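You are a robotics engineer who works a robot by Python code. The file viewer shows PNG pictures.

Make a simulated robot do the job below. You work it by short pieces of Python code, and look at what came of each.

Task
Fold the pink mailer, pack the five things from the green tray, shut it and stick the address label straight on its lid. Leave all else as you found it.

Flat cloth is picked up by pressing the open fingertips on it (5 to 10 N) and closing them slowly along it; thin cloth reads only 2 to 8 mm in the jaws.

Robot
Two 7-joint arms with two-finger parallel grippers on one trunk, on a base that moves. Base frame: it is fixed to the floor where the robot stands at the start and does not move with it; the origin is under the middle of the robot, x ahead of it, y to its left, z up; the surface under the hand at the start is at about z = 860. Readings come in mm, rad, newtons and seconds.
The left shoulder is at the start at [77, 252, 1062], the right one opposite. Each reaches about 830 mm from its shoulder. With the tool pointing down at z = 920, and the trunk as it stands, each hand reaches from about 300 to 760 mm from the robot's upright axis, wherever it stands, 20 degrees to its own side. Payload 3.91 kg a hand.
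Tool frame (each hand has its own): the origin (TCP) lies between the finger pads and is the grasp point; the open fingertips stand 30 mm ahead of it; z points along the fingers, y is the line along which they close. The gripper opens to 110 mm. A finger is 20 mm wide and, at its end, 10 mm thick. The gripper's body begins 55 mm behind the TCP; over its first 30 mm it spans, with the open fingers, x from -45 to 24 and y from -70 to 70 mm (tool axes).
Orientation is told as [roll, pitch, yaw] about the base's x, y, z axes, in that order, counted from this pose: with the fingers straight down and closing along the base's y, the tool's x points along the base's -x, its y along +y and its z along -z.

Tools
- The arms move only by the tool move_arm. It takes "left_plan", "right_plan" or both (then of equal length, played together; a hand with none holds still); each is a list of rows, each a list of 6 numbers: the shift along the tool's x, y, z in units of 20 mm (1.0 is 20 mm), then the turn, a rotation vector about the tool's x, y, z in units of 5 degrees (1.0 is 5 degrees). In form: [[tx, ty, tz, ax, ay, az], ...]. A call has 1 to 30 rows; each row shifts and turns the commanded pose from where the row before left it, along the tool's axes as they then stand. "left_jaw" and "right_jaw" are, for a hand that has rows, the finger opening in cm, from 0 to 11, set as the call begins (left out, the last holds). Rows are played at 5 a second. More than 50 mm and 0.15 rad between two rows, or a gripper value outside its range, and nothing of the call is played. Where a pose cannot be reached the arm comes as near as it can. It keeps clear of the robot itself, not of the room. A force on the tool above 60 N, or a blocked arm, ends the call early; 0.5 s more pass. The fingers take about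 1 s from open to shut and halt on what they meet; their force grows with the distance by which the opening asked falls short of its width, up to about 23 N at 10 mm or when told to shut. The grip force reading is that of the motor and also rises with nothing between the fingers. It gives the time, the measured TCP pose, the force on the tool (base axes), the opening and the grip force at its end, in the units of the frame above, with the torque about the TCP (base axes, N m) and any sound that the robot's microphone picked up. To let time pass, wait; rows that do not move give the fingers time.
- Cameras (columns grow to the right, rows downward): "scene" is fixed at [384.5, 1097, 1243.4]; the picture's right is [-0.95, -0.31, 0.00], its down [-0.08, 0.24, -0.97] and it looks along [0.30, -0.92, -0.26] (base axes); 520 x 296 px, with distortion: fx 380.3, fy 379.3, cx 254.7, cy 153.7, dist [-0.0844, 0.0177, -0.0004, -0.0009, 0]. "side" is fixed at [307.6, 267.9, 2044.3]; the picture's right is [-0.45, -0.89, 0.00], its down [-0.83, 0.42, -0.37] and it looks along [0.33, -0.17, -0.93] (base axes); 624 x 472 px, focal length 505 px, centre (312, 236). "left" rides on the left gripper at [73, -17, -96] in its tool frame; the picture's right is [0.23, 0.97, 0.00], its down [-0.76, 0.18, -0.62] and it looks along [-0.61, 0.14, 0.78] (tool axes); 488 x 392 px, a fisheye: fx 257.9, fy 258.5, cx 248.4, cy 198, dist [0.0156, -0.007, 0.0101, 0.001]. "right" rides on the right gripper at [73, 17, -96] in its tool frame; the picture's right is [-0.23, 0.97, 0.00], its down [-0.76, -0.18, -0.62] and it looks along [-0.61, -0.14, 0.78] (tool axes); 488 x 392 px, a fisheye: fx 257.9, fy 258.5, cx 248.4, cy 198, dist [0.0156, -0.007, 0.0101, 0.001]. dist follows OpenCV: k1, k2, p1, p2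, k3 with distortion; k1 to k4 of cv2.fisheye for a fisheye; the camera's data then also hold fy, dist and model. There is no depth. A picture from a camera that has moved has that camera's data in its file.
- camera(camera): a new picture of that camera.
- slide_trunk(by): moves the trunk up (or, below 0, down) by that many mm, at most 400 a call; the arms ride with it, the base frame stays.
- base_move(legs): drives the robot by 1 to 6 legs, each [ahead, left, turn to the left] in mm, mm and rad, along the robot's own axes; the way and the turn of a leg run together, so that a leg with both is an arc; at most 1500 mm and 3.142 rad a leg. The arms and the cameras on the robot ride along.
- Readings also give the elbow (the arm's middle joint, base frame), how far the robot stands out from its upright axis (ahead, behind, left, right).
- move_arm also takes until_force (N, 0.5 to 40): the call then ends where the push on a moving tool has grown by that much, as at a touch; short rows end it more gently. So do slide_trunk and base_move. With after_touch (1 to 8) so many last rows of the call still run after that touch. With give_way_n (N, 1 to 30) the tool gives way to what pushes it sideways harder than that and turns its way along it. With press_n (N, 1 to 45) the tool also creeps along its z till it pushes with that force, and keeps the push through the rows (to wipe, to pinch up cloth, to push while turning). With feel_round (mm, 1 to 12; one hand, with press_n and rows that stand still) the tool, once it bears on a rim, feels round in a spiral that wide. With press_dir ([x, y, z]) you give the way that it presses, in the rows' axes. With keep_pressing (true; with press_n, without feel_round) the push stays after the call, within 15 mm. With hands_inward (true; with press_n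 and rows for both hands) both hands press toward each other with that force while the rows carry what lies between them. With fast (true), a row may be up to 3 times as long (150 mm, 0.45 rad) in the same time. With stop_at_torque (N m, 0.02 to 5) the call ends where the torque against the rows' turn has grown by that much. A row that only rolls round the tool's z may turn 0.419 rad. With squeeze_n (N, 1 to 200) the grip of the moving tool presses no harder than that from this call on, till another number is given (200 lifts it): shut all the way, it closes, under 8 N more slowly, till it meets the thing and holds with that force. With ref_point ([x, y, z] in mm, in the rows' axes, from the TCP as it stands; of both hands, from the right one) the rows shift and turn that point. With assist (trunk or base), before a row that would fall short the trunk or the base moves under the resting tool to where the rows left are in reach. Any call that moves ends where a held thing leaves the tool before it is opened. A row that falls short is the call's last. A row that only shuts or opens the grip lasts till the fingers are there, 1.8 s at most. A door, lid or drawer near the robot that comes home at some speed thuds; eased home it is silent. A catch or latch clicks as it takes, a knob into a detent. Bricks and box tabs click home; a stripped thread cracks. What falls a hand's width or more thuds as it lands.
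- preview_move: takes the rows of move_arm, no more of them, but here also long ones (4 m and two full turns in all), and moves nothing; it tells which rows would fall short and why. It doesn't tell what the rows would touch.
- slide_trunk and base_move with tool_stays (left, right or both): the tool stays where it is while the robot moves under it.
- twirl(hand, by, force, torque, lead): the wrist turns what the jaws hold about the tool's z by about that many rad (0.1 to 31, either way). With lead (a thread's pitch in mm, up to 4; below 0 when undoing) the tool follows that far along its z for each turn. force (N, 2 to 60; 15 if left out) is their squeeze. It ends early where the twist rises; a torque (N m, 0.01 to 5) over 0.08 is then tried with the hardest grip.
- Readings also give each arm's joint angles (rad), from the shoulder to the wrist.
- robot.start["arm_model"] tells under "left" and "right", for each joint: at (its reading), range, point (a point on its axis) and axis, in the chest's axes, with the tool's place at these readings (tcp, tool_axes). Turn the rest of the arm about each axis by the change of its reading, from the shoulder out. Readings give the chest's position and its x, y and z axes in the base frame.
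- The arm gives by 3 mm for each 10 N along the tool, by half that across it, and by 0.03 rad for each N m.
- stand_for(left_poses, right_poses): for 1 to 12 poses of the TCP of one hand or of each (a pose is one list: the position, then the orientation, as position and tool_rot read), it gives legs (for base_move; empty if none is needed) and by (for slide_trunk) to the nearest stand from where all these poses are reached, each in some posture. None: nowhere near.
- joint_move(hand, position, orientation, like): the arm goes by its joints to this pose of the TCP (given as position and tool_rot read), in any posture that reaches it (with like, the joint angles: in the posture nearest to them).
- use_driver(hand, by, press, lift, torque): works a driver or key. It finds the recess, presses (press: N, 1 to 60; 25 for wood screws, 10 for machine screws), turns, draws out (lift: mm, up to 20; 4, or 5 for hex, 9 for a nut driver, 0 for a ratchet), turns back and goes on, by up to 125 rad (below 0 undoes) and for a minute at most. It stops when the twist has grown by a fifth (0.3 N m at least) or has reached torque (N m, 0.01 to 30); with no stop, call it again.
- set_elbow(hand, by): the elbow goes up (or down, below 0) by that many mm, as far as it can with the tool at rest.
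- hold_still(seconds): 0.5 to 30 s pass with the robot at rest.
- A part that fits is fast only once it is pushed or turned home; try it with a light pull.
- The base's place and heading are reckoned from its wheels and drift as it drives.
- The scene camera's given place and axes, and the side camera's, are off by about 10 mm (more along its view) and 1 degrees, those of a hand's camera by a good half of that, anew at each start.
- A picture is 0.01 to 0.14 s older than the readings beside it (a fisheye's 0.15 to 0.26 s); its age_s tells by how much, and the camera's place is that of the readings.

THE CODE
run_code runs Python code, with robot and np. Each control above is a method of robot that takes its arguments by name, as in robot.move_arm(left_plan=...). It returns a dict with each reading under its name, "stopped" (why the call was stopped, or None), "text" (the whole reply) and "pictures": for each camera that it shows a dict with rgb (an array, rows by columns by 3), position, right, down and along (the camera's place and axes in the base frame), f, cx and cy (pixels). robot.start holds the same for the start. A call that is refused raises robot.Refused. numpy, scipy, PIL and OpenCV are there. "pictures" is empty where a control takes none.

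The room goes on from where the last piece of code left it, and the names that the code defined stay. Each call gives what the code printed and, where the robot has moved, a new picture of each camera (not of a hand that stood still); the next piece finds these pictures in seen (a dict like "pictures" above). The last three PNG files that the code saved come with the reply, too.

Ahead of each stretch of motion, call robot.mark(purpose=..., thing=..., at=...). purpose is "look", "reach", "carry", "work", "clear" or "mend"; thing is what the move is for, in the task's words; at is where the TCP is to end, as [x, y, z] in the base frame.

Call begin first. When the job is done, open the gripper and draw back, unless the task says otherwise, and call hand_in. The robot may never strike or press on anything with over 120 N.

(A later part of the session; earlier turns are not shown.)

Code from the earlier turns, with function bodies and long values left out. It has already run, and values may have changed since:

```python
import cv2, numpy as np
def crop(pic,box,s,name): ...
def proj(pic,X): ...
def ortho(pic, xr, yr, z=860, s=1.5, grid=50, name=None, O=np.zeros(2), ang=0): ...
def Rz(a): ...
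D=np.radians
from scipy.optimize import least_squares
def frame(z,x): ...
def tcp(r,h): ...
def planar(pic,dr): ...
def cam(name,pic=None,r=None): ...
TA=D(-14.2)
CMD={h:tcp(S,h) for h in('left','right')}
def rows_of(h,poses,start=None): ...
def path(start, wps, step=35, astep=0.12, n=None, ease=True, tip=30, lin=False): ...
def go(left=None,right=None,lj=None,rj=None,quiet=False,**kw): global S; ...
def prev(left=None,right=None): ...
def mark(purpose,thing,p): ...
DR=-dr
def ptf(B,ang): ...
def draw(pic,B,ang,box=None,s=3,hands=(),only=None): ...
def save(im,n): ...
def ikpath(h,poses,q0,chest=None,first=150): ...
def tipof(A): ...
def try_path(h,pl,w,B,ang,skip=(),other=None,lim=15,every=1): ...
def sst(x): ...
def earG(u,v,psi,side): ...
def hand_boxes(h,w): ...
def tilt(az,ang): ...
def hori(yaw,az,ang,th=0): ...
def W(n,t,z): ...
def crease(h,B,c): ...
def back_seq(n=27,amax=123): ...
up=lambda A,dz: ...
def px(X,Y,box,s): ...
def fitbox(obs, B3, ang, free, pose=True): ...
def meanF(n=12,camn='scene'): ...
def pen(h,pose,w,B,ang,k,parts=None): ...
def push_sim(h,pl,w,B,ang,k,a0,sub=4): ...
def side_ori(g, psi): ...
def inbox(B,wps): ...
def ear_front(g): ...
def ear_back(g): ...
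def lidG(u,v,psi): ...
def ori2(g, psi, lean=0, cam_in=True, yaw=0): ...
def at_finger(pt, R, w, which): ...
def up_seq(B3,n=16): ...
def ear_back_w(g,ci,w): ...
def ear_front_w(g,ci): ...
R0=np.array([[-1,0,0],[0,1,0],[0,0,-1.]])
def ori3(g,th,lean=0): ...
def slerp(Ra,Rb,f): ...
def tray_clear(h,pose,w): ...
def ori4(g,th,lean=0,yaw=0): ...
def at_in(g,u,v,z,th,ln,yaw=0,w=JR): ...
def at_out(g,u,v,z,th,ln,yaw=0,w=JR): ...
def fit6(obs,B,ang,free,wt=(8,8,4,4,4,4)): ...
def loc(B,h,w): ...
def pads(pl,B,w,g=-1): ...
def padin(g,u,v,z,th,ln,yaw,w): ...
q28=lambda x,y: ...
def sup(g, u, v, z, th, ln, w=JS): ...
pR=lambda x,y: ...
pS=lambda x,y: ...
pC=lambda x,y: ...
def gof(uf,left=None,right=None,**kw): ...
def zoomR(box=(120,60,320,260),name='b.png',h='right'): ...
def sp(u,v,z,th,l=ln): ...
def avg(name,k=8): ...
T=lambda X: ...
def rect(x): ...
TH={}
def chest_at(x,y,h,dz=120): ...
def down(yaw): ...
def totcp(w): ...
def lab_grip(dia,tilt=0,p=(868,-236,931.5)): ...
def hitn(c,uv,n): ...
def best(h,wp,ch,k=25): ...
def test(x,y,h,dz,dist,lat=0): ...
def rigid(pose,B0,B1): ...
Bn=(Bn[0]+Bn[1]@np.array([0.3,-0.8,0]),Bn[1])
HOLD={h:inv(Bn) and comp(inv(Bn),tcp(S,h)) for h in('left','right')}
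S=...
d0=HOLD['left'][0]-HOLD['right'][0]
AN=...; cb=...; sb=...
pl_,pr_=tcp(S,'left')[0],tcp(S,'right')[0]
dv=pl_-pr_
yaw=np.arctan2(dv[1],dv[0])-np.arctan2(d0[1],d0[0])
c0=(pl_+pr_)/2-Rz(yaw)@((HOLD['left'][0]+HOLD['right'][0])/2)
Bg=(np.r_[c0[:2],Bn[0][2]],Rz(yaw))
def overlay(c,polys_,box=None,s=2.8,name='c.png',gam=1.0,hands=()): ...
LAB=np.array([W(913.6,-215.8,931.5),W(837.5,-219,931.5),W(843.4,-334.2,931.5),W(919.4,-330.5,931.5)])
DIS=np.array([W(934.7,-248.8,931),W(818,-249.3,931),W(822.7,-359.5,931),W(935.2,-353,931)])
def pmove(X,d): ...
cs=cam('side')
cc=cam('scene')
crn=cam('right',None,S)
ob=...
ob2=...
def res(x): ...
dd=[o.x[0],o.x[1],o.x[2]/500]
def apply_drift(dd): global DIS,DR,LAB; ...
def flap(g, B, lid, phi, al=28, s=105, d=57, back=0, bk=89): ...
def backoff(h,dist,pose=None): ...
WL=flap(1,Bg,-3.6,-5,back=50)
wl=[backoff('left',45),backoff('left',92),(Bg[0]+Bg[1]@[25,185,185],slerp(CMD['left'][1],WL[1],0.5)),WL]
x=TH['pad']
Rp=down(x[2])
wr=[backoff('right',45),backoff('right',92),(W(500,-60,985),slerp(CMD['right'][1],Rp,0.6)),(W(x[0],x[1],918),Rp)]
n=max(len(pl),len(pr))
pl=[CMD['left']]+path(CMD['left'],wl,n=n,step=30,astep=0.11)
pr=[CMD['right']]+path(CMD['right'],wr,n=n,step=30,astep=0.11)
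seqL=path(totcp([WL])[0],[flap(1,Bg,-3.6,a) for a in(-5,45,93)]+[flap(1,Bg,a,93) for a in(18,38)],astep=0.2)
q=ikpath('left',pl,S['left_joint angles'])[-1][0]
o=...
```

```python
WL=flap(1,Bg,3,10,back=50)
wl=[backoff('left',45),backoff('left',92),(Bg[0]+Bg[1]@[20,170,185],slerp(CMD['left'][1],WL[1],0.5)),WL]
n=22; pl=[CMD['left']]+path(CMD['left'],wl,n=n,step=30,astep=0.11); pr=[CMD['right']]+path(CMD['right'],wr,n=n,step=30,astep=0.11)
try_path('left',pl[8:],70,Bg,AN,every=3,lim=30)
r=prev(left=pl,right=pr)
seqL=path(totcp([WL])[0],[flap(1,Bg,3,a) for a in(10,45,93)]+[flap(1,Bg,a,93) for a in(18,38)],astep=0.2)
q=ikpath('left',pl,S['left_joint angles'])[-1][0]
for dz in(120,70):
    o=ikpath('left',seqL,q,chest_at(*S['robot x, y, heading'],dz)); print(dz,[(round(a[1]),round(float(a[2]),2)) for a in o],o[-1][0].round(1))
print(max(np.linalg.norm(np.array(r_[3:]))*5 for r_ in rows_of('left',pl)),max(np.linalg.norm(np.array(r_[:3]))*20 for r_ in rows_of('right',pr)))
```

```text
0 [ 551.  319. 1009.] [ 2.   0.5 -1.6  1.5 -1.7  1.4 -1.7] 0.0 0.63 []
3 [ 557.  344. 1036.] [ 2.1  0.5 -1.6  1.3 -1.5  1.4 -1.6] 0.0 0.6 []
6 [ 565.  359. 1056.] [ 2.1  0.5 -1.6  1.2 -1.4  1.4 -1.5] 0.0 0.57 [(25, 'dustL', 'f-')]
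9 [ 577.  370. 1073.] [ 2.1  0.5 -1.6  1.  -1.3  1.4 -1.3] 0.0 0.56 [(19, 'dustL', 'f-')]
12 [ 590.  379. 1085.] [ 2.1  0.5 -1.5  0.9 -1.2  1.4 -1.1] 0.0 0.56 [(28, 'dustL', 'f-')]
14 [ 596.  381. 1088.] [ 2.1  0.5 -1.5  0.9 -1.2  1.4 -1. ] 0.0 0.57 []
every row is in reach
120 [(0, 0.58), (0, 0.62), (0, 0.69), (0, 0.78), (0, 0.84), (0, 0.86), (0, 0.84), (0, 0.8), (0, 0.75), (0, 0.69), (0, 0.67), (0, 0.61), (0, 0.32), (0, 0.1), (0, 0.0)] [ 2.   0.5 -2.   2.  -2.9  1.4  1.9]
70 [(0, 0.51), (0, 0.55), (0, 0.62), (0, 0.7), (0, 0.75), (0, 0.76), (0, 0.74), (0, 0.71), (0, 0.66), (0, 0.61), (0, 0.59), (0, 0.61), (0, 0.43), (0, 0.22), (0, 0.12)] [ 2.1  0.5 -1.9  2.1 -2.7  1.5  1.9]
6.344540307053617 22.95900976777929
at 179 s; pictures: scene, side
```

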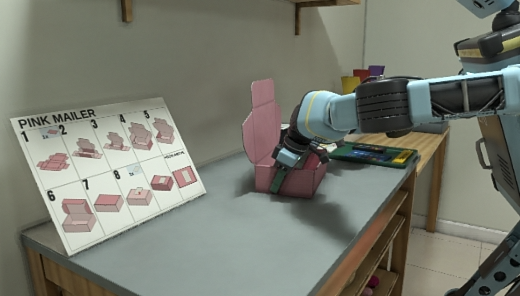

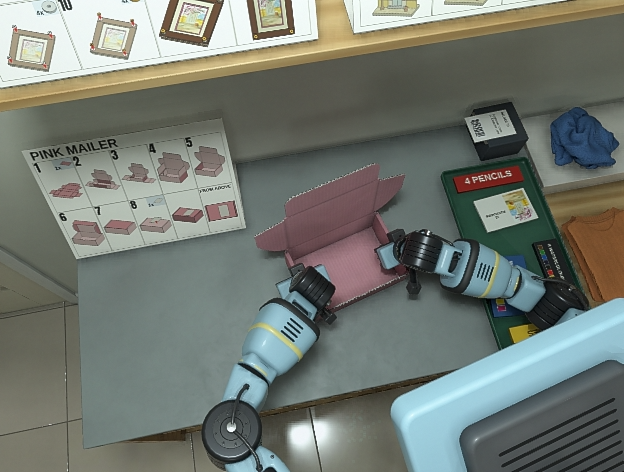

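```python
a=[CMD['left']]+path(CMD['left'],[backoff('left',92)],n=5); b=[CMD['right']]+path(CMD['right'],[backoff('right',92)],n=5)
mark('clear','folded pink mailer',b[-1][0])
go(left=a,right=b,lj=70,rj=110,squeeze_n=200)
pl=path(CMD['left'],wl[2:],n=15,step=30,astep=0.12); pr=path(CMD['right'],wr[2:],n=15,step=30,astep=0.12)
print(max(np.linalg.norm(np.array(r_[3:]))*5 for r_ in rows_of('left',pl)))
mark('reach','watercolour pad',W(x[0],x[1],895))
go(left=pl,right=pr)
def fresh(n,k=1):
    p=avg(n,k) if k>1 else robot.camera(camera=n)['pictures'][n]
    return cam(n,p,S if n in('left','right') else None)
cr=fresh('right',4)
overlay(cr,[rect(v) for v in TH.values()],None,2.8,'a.png',gam=0.8,hands=[])
save(draw(fresh('side'),Bg,AN,sb,6),'b.png'); save(draw(fresh('left'),Bg,AN,None,2.8),'c.png')
```

```text
left off plan [-0.3  0.5  1. ] 0.08
right off plan [ 1.2 -1.9 -0.1] 0.27
t 182.1 stopped None
  left [591.2 154.7 983.4] [ -0.3 -24.1   0.1] F [0.3, 0.2, -0.2] T [0.01, 0.0, 0.02] w 69.9 g 0.0 q [ 1.96  0.47 -1.7   1.62 -1.95  1.28 -1.93]
  right [572.6 -83.9 983.2] [ -0.3 -25.9   0.1] F [0.6, -0.3, -0.4] T [-0.03, 0.0, 0.02] w 109.7 g 0.0 q [ 1.34  0.39 -0.87  1.76  0.65 -1.8   0.91]
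  > left joints allow a turn about the tool's z of: [1.047, -5.585]
  > right joints allow a turn about the tool's z of: [2.793, -4.363]
8.244843781318407
left off plan [ 0.8  0.7 -0.7] 0.26
right off plan [-1.7 -0.6  2.5] 0.29
t 185.5 stopped None
  left [ 669.   237.9 1113.5] [-2.2 28.2 99.4] F [0.7, 0.0, 0.4] T [0.02, -0.01, -0.03] w 69.9 g 0.0 q [ 2.    0.44 -1.35  0.85 -1.3   1.5  -0.98]
  right [ 408.7 -306.   950.5] [  0.   -0.3 -20.5] F [0.0, 0.2, 0.1] T [-0.02, -0.01, 0.0] w 109.7 g 0.0 q [ 1.33  1.22 -1.02  2.11  1.38 -1.65  1.2 ]
  > left joints allow a turn about the tool's z of: [1.92, -4.014]
  > right joints allow a turn about the tool's z of: [1.745, -4.189]
at 185 s; pictures: scene, right, left, side, a.png, b.png, c.png
```

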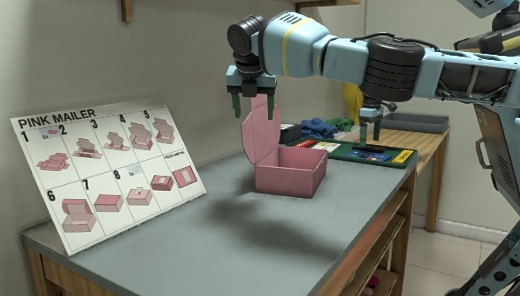

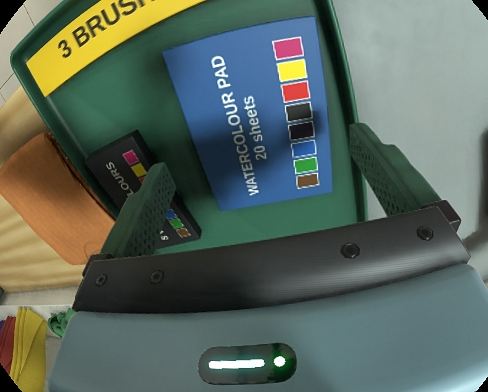

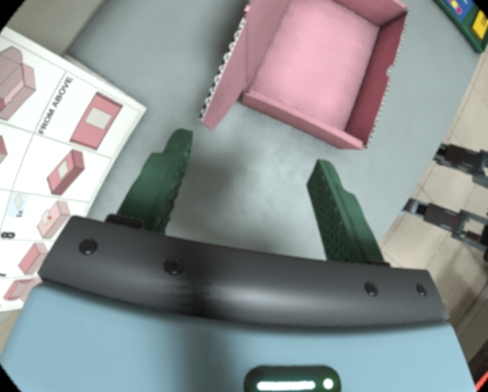

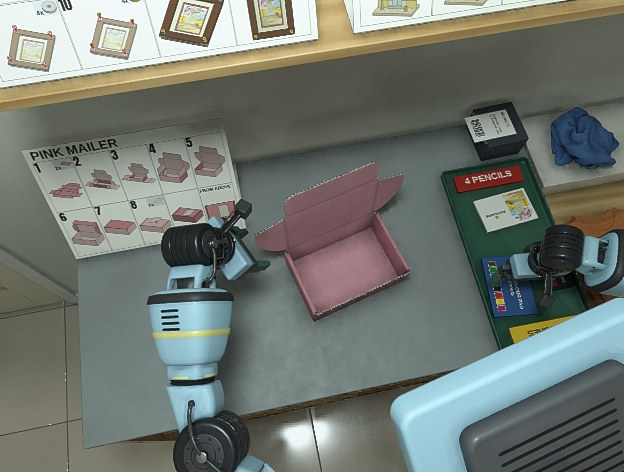

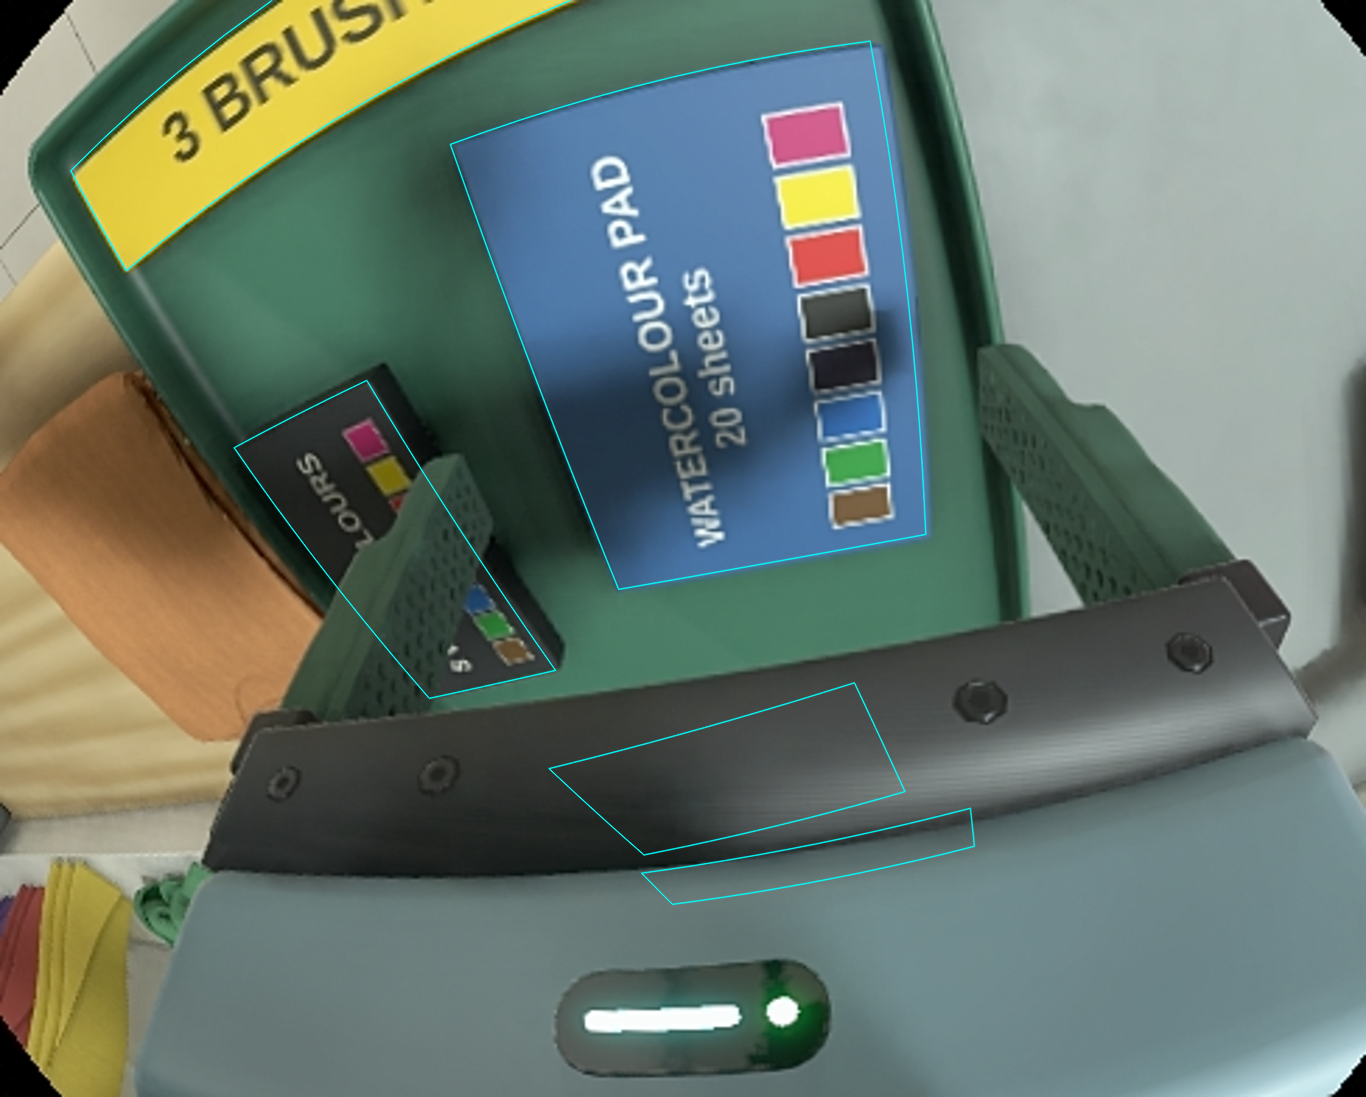

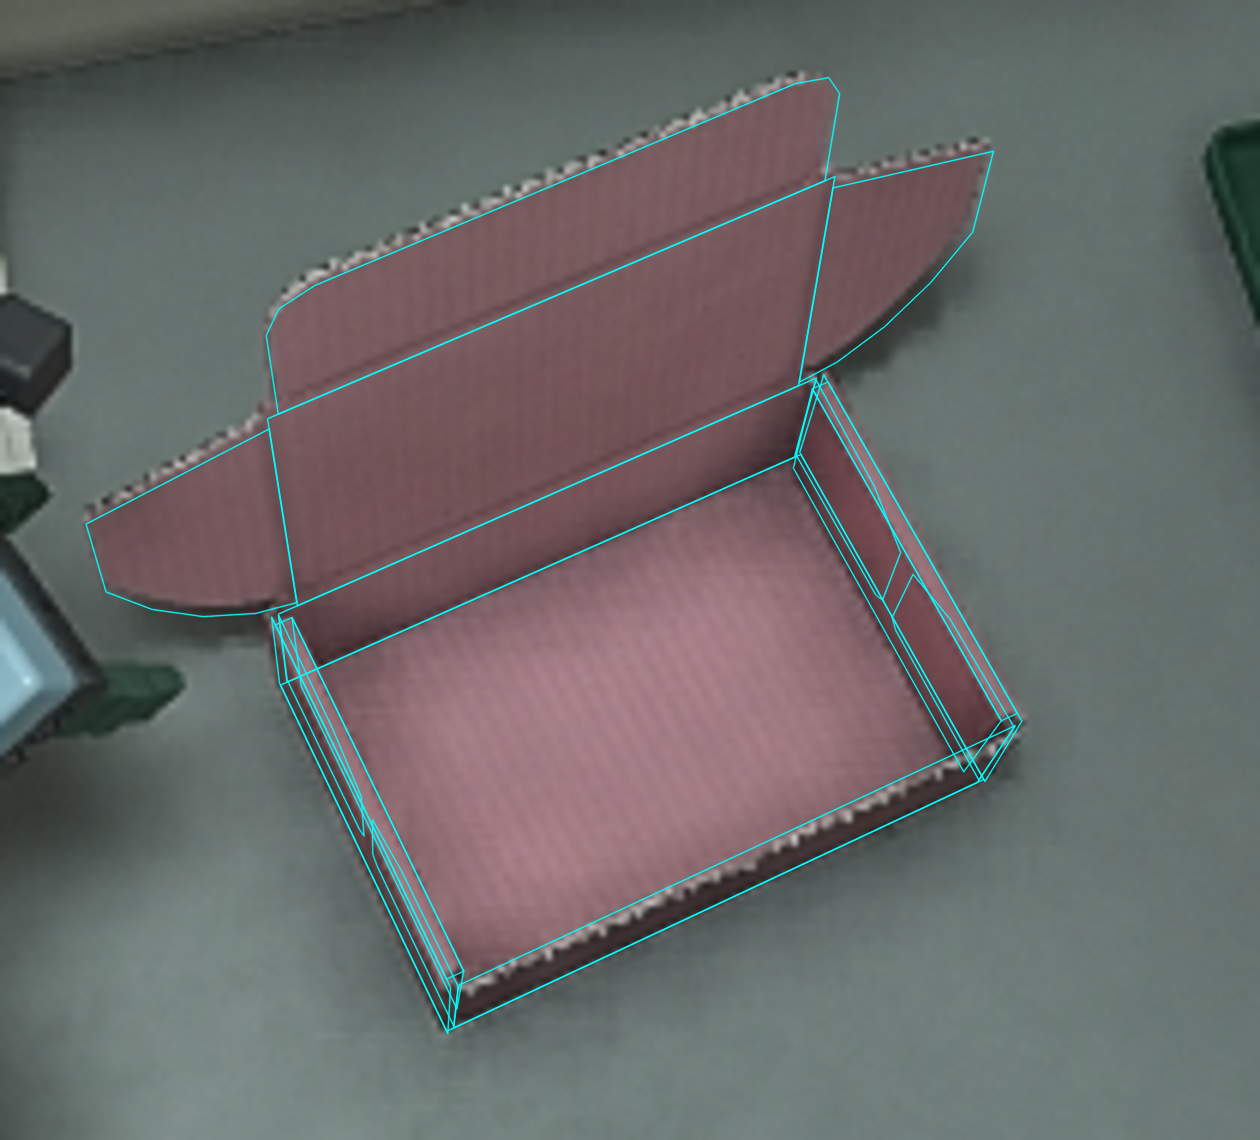

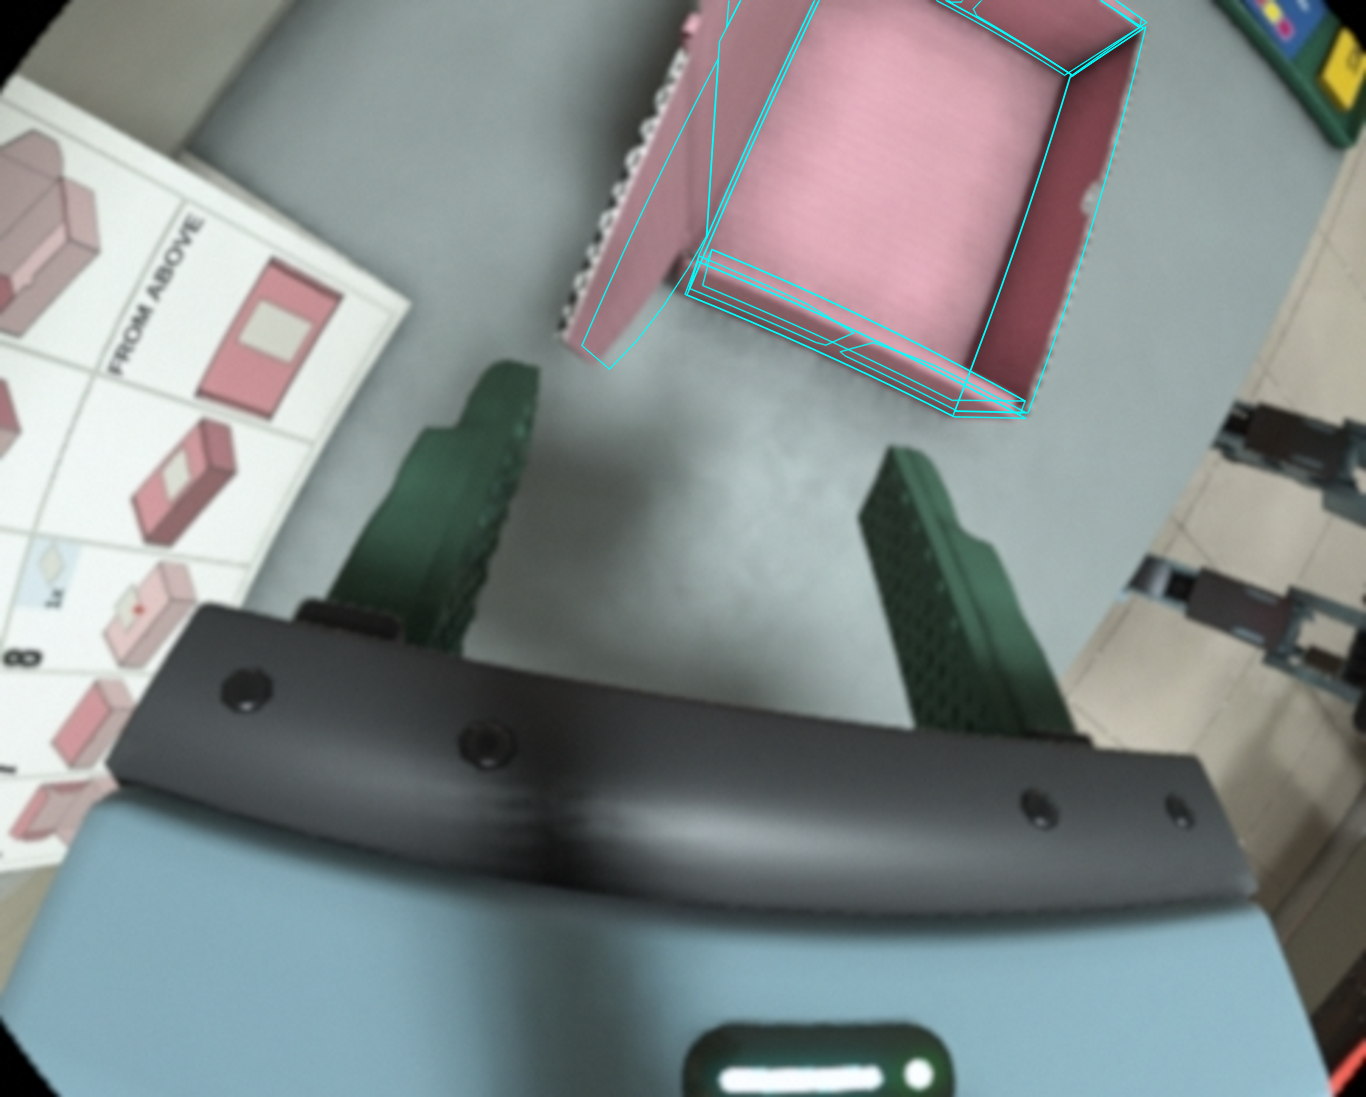

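```python
def refit(k,obs,wz=1/1.5):
    x0=TH[k].copy()
    def res(x):
        C=rect(x); return np.r_[np.concatenate([proj(c,C[i])-q for c,i,q in obs]),(x-x0)*np.array([.05,.05,.1,.3,.3,wz])]
    o=least_squares(res,x0); TH[k]=o.x; print(k,o.x.round(1),o.fun[:2*len(obs)].round(1).tolist())
refit('pad',[(cr,0,q28(883,46)),(cr,1,q28(454,146)),(cr,2,q28(621,590)),(cr,3,q28(931,533))])
CR1=cr
a=ortho(cr,(310,600),(-380,-100),z=876,s=4.5,grid=20,ang=TA); save((255*(a/255.)**0.7).astype(np.uint8),'a.png')
p=avg('left',4); crop(p,(0,70,150,260),7,'b.png')
# rim crest from two views
crop((255*(cr['rgb']/255.)**0.6).astype(np.uint8),(0,30,160,230),6.5,'c.png')
```

```text
pad [ 473.8 -194.4   -6.5  145.   103.6  873.5] [-0.3, -0.3, 0.4, 0.2, -0.4, -0.3, 0.4, 0.5]
at 185 s; pictures: a.png, b.png, c.png
```

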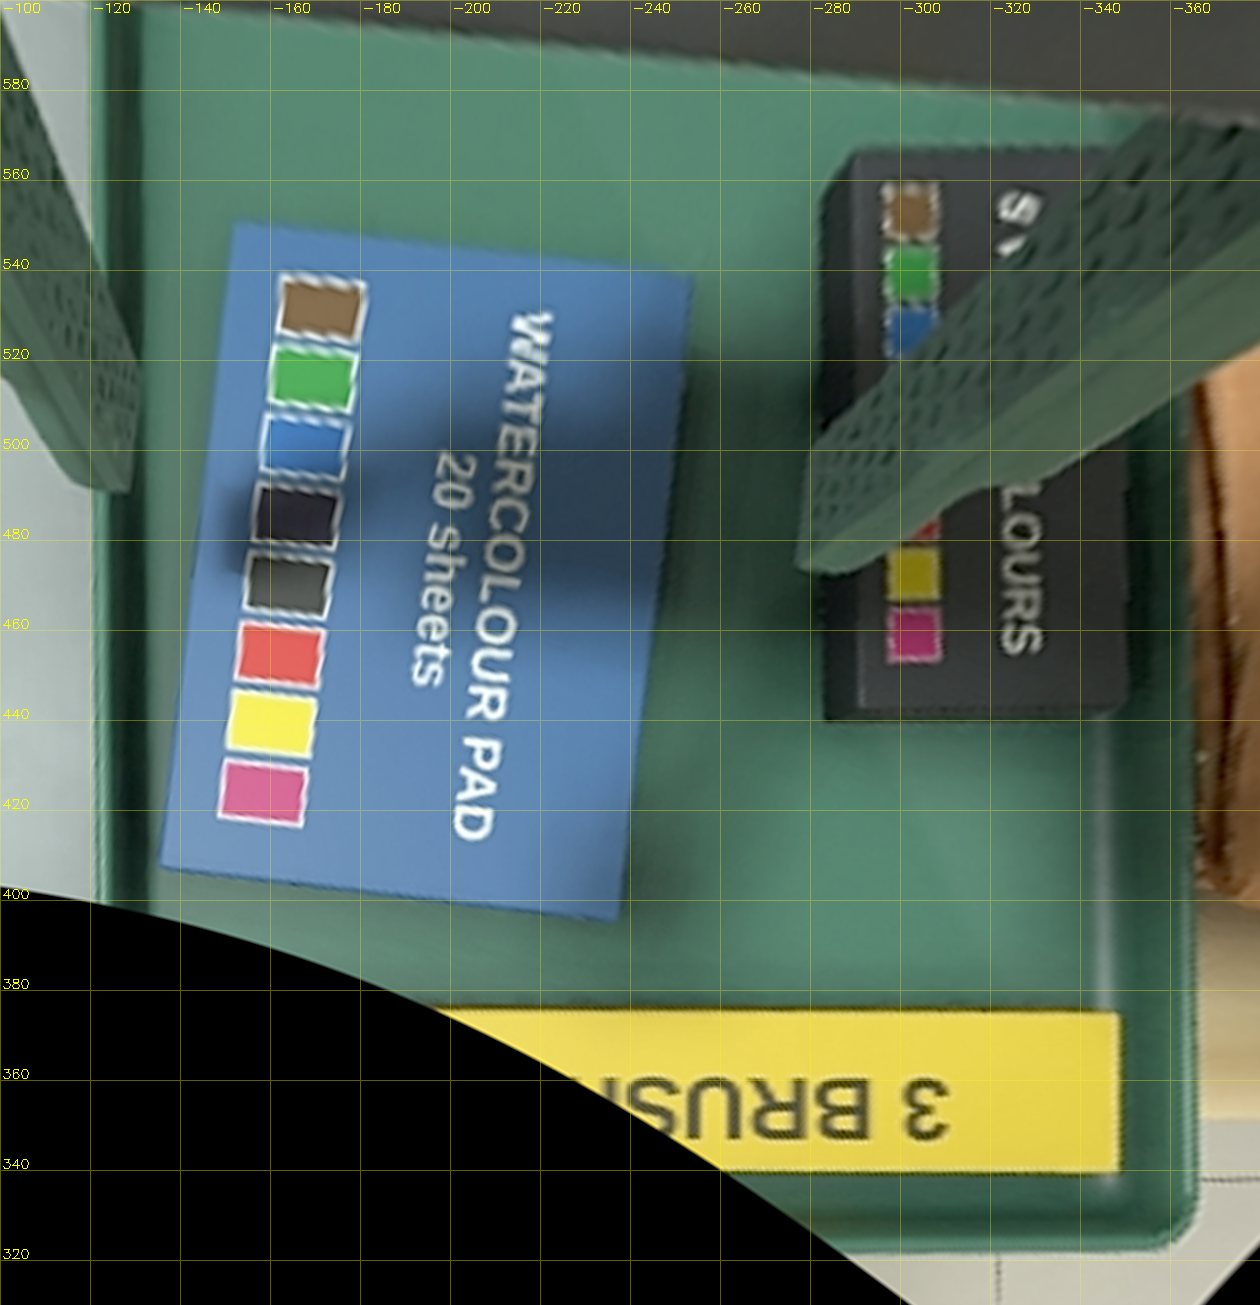

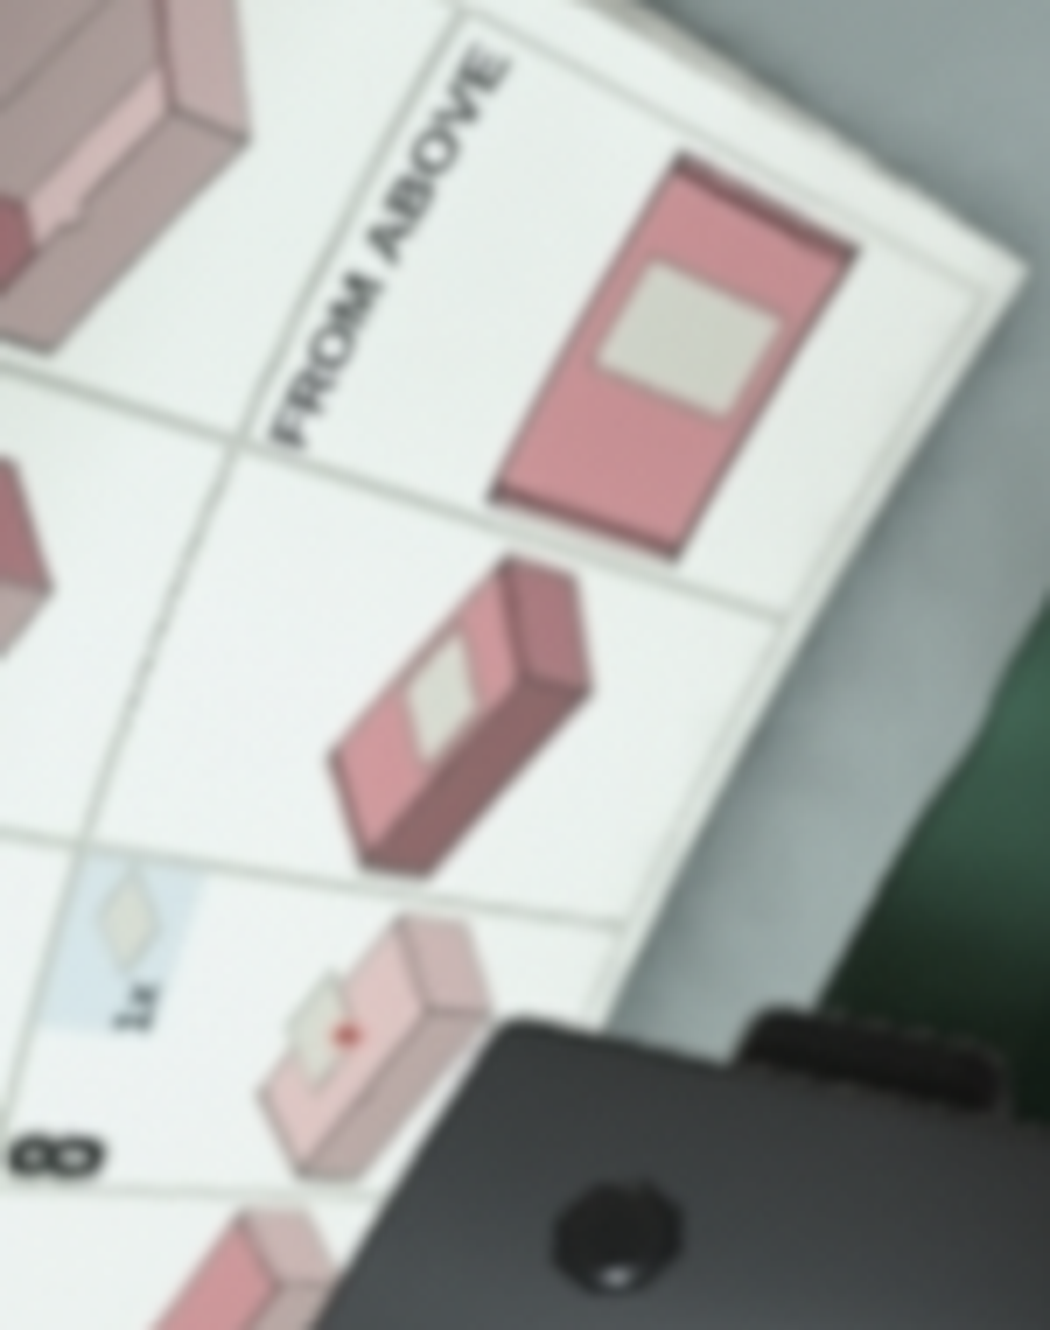

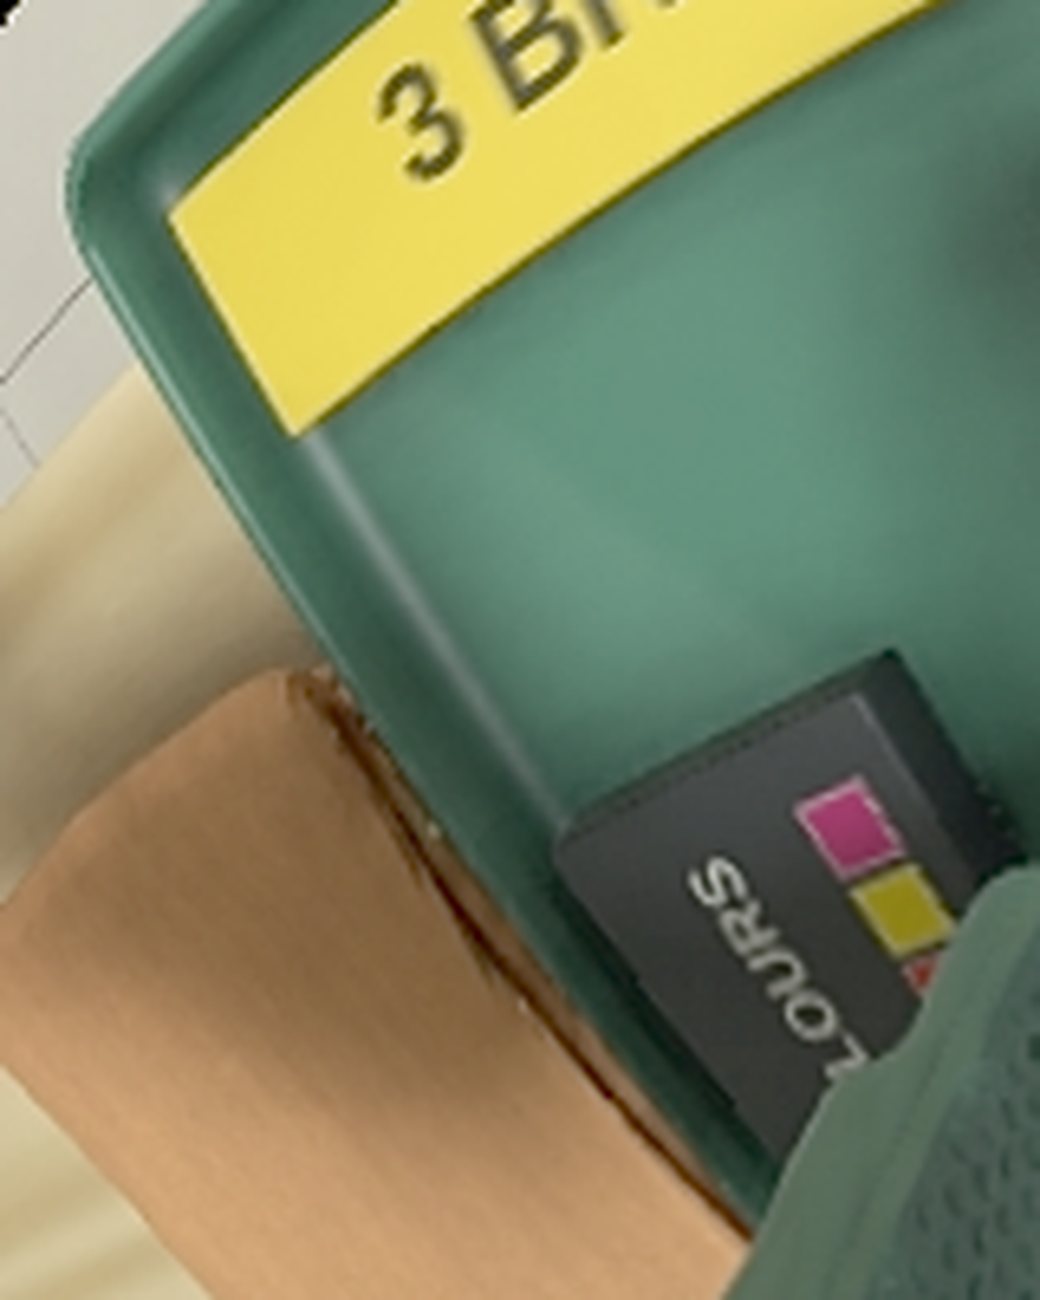

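```python
x=TH['pad']; Rp=down(x[2]); gp=W(x[0],x[1],0)+Rz(TA+D(x[2]))@[12,0,0]
err=tcp(S,'right')[0]-CMD['right'][0]
pr=path(CMD['right'],[(gp+[0,0,883]-err*[1,1,0]*0.7,Rp)],n=4,ease=False)
go(right=pr)
cr=fresh('right',4)
def tool_rel(k):
    p,R=tipof(tcp(S,'right')); return ((rect(TH[k])-p)@R).round(1)
print(tool_rel('pad'))
overlay(cr,[rect(v) for v in TH.values()],(110,0,440,260),4.2,'a.png',gam=0.8,hands=[('right',tcp(S,'right'),S['right_width'])])
```

```text
right off plan [-3.2  0.2  1.7] 0.29
t 186.8 stopped None
  right [ 421.1 -307.8  914.7] [  0.3   0.  -20.7] F [-0.3, 0.0, -0.1] T [-0.01, -0.01, -0.02] w 109.7 g 0.0 q [ 1.32  1.19 -1.09  2.04  1.33 -1.57  1.16]
  > right joints allow a turn about the tool's z of: [1.745, -4.189]
[[ 82.4  51.2  11.5]
 [ 82.5 -52.4  11. ]
 [-62.6 -52.5  11. ]
 [-62.6  51.2  11.5]]
at 187 s; pictures: scene, right, side, a.png
```

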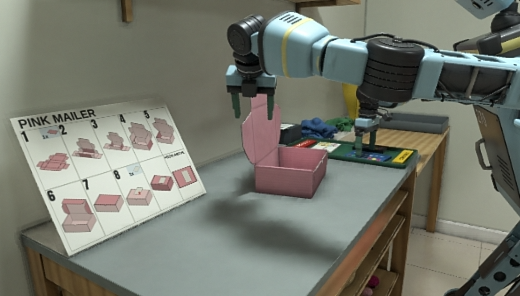

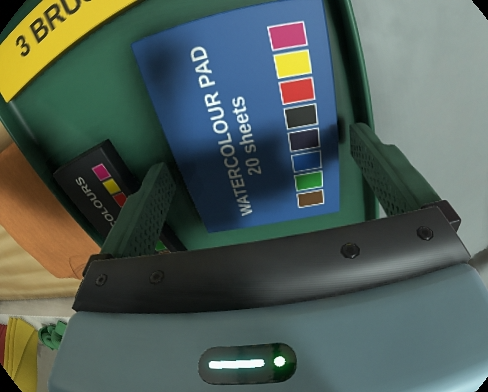

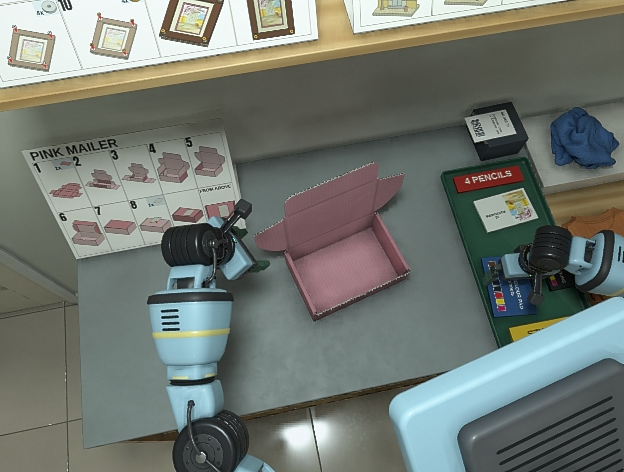

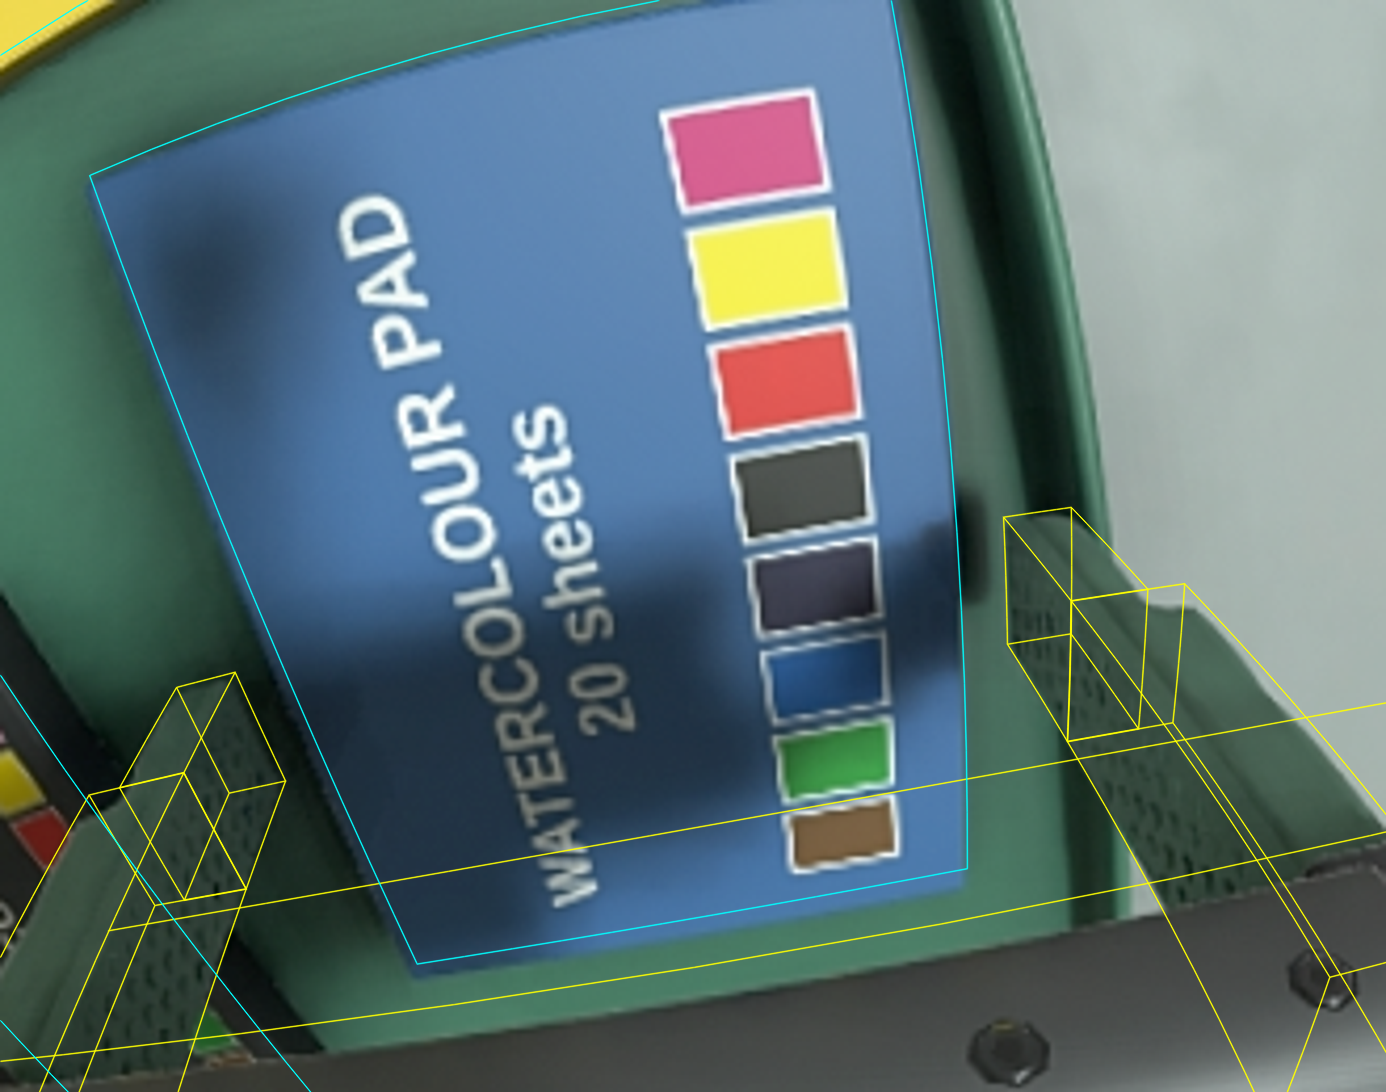

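```python
p0,R_=tipof(CMD['right']); p0=p0-1.0*R_[:,1]
pr=totcp([(np.r_[p0[:2],z],R_) for z in(878,873,869,866,864,862,860,858,856)])
gof(4,right=pr)
print(tipof(tcp(S,'right'))[0].round(1),tool_rel('pad'))
cr=fresh('right',2)
overlay(cr,[rect(v) for v in TH.values()],(110,0,440,260),4.2,'a.png',gam=0.7)
```

```text
right off plan [-0.4  0.1  7.8] 0.29
t 188.8 stopped stopped in row 8 (right hand): the force on the tool changed by as much as was asked; the commanded pose now lies on the row's line, as far along as the tool got
  right [ 423.4 -309.6  893.8] [  0.3   0.  -20.7] F [0.5, -0.4, 0.1] T [-0.03, 0.03, 0.01] w 109.8 g 0.0 q [ 1.28  1.18 -1.1   2.01  1.29 -1.53  1.15]
  > right joints allow a turn about the tool's z of: [2.094, -4.189]
  > stopped in row 8 (right hand): the force on the tool changed by as much as was asked; the commanded pose now lies on the row's line, as far along as the tool got
[ 423.5 -309.5  863.8] [[ 85.2  52.2  -9.4]
 [ 85.3 -51.4  -9.9]
 [-59.8 -51.5  -9.9]
 [-59.8  52.2  -9.4]]
at 189 s; pictures: scene, right, side, a.png
```

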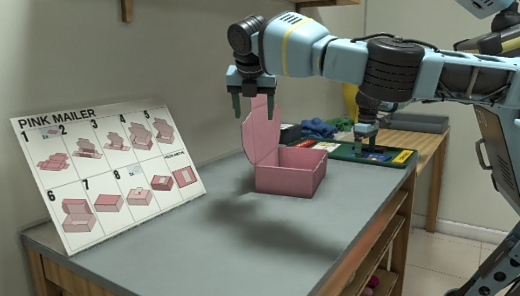

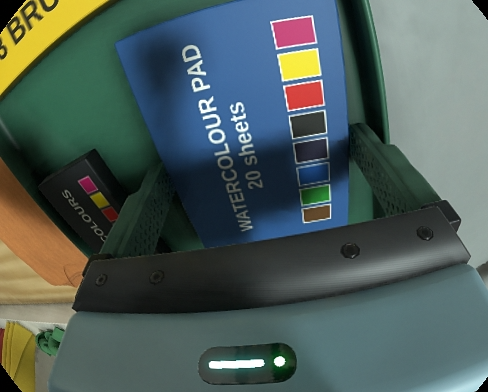

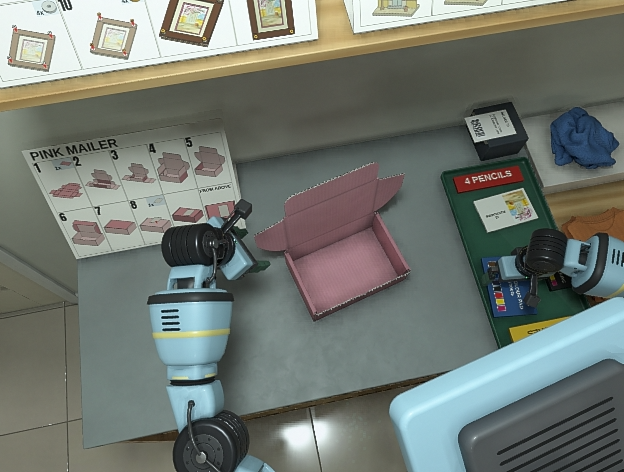

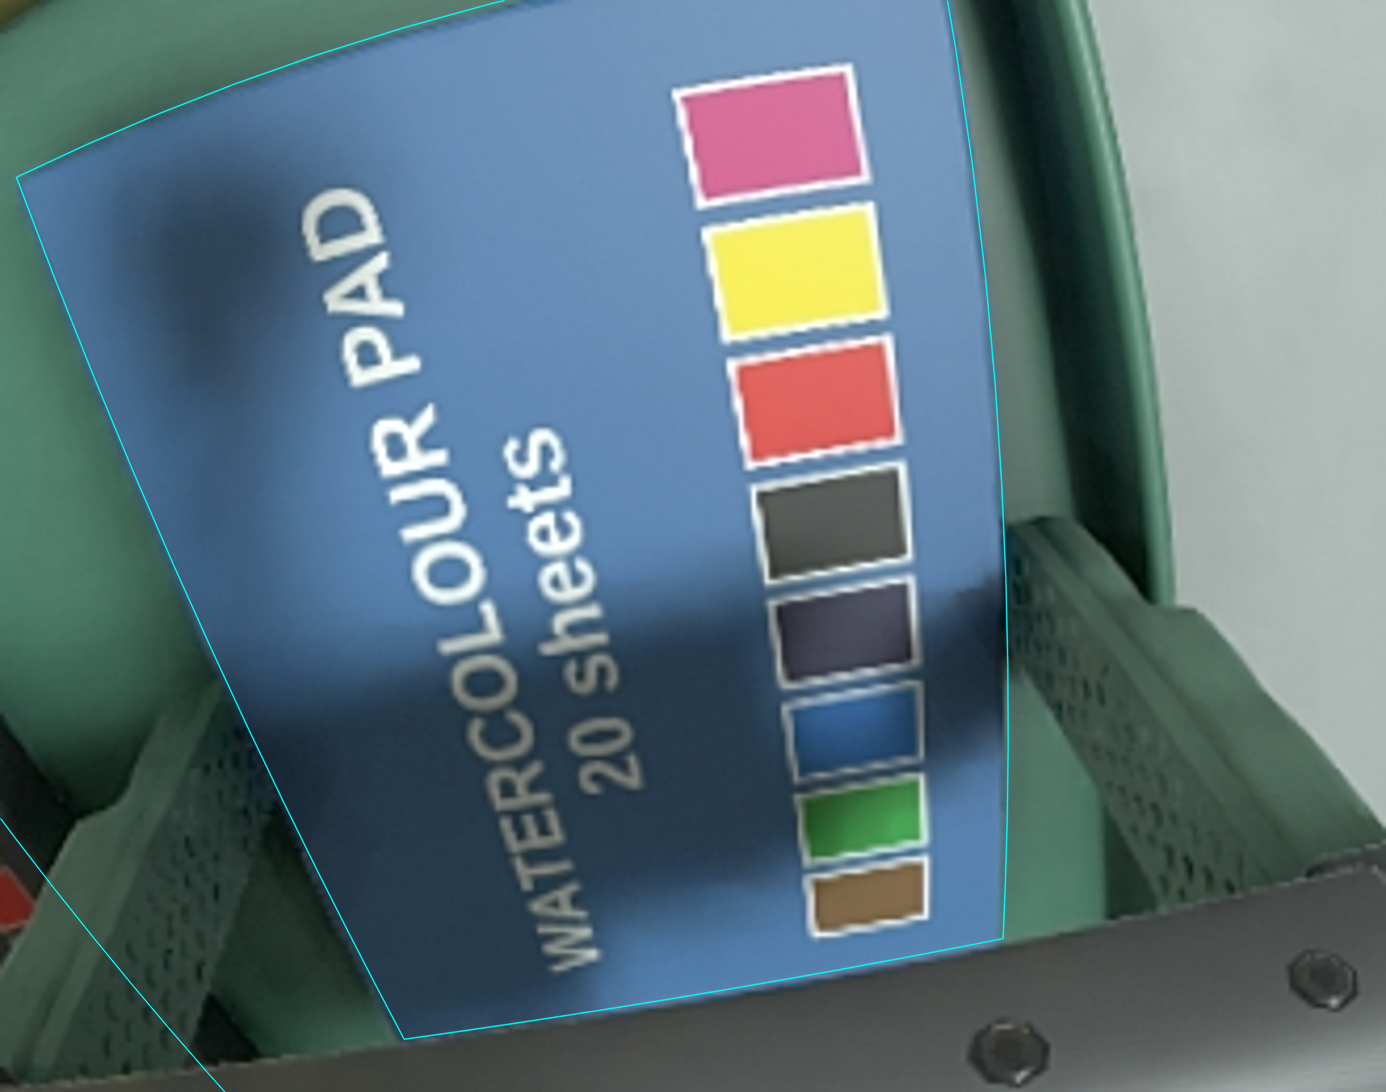

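```python
ZT=863.4
p0,R_=tipof(CMD['right'])
go(right=totcp([(p0+[0,0,0.8],R_)]*2),rj=85)
print('width',S['right_width'],S['right_finger_force'])
if 98<S['right_width']<108:
    HELD=tool_rel('pad')
    Bg=(Bg[0]+Bg[1]@[1.5,0,0],Bg[1])
    Rpl=Bg[1]@Rz(D(-90))@R0
    def inb(u,v,z): return Bg[0]+Bg[1]@np.array([u,v,z],float)
    wr=[(p0+[0,0,45],R_),(W(495,-120,968),slerp(R_,Rpl,0.4)),(inb(-28,-135,116),slerp(R_,Rpl,0.92)),(inb(-2,-14,104),Rpl)]
    pr=path(CMD['right'],wr,step=34,astep=0.12)
    try_path('right',pr,104,Bg,AN,every=2,lim=25,other=('left',tcp(S,'left'),70))
    r=prev(right=pr)
    if 'every row' in r['text']:
        mark('carry','watercolour pad',inb(0,-13,32))
        go(right=pr)
        cr=fresh('right',3); save(draw(cr,Bg,AN,None,2.8),'a.png'); save(draw(fresh('left',3),Bg,AN,(170,0,430,170),5),'b.png')
```

```text
right off plan [ 0.  -0.1 -0.7] 0.11
t 189.6 stopped None
  right [ 423.4 -309.7  893.9] [  0.2   0.  -20.7] F [-0.8, -0.2, 0.6] T [-0.04, -0.07, 0.0] w 104.4 g 22.6 q [ 1.28  1.18 -1.1   2.01  1.29 -1.53  1.15]
  > right joints allow a turn about the tool's z of: [2.094, -4.189]
width 104.4 22.6
0 [ 486. -196.  877.] [ 1.4  1.2 -1.2  2.   1.3 -1.5  1.2] 0.0 0.49 [(16, 'table', 'f-'), (17, 'table', 'f+')]
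2 [ 487. -193.  922.] [ 1.6  1.2 -1.3  2.1  1.4 -1.6  1.3] 0.0 0.45 []
4 [ 489. -160.  954.] [ 1.8  1.1 -1.5  2.   1.5 -1.6  1.6] 0.0 0.42 []
6 [ 496. -116.  969.] [ 2.   1.  -1.6  2.   1.6 -1.6  1.9] 0.0 0.44 []
8 [525. -68. 973.] [ 2.   0.8 -1.6  1.8  1.6 -1.5  2.1] 0.0 0.47 []
10 [567. -12. 976.] [ 2.   0.6 -1.7  1.6  1.6 -1.5  2.2] 0.0 0.48 []
12 [592.  45. 977.] [ 2.   0.4 -1.7  1.3  1.7 -1.5  2.4] 0.0 0.49 []
14 [595. 103. 974.] [ 2.   0.3 -1.7  1.1  1.7 -1.5  2.4] 0.0 0.48 []
16 [589. 158. 967.] [ 2.   0.1 -1.6  0.9  1.6 -1.5  2.4] 0.0 0.47 [(19, 'lid', 'F+'), (21, 'lid', 'body'), (22, 'lid', 'f+')]
17 [587. 170. 965.] [ 2.   0.  -1.6  0.9  1.6 -1.5  2.4] 0.0 0.45 [(18, 'lid', 'F+'), (20, 'lid', 'body'), (22, 'lid', 'f+')]
every row is in reach
right off plan [0.1 2.  0. ] 0.35
t 193.5 stopped None
  right [611.1  22.5 995.3] [ -0.1  -0.3 -89.8] F [-0.1, 0.6, -0.8] T [-0.06, -0.01, 0.02] w 104.4 g 23.5 q [ 1.78  0.01 -1.23  0.89  1.23 -1.73  2.4 ]
  > right joints allow a turn about the tool's z of: [0.524, -5.411]
at 194 s; pictures: scene, right, side, a.png, b.png
```

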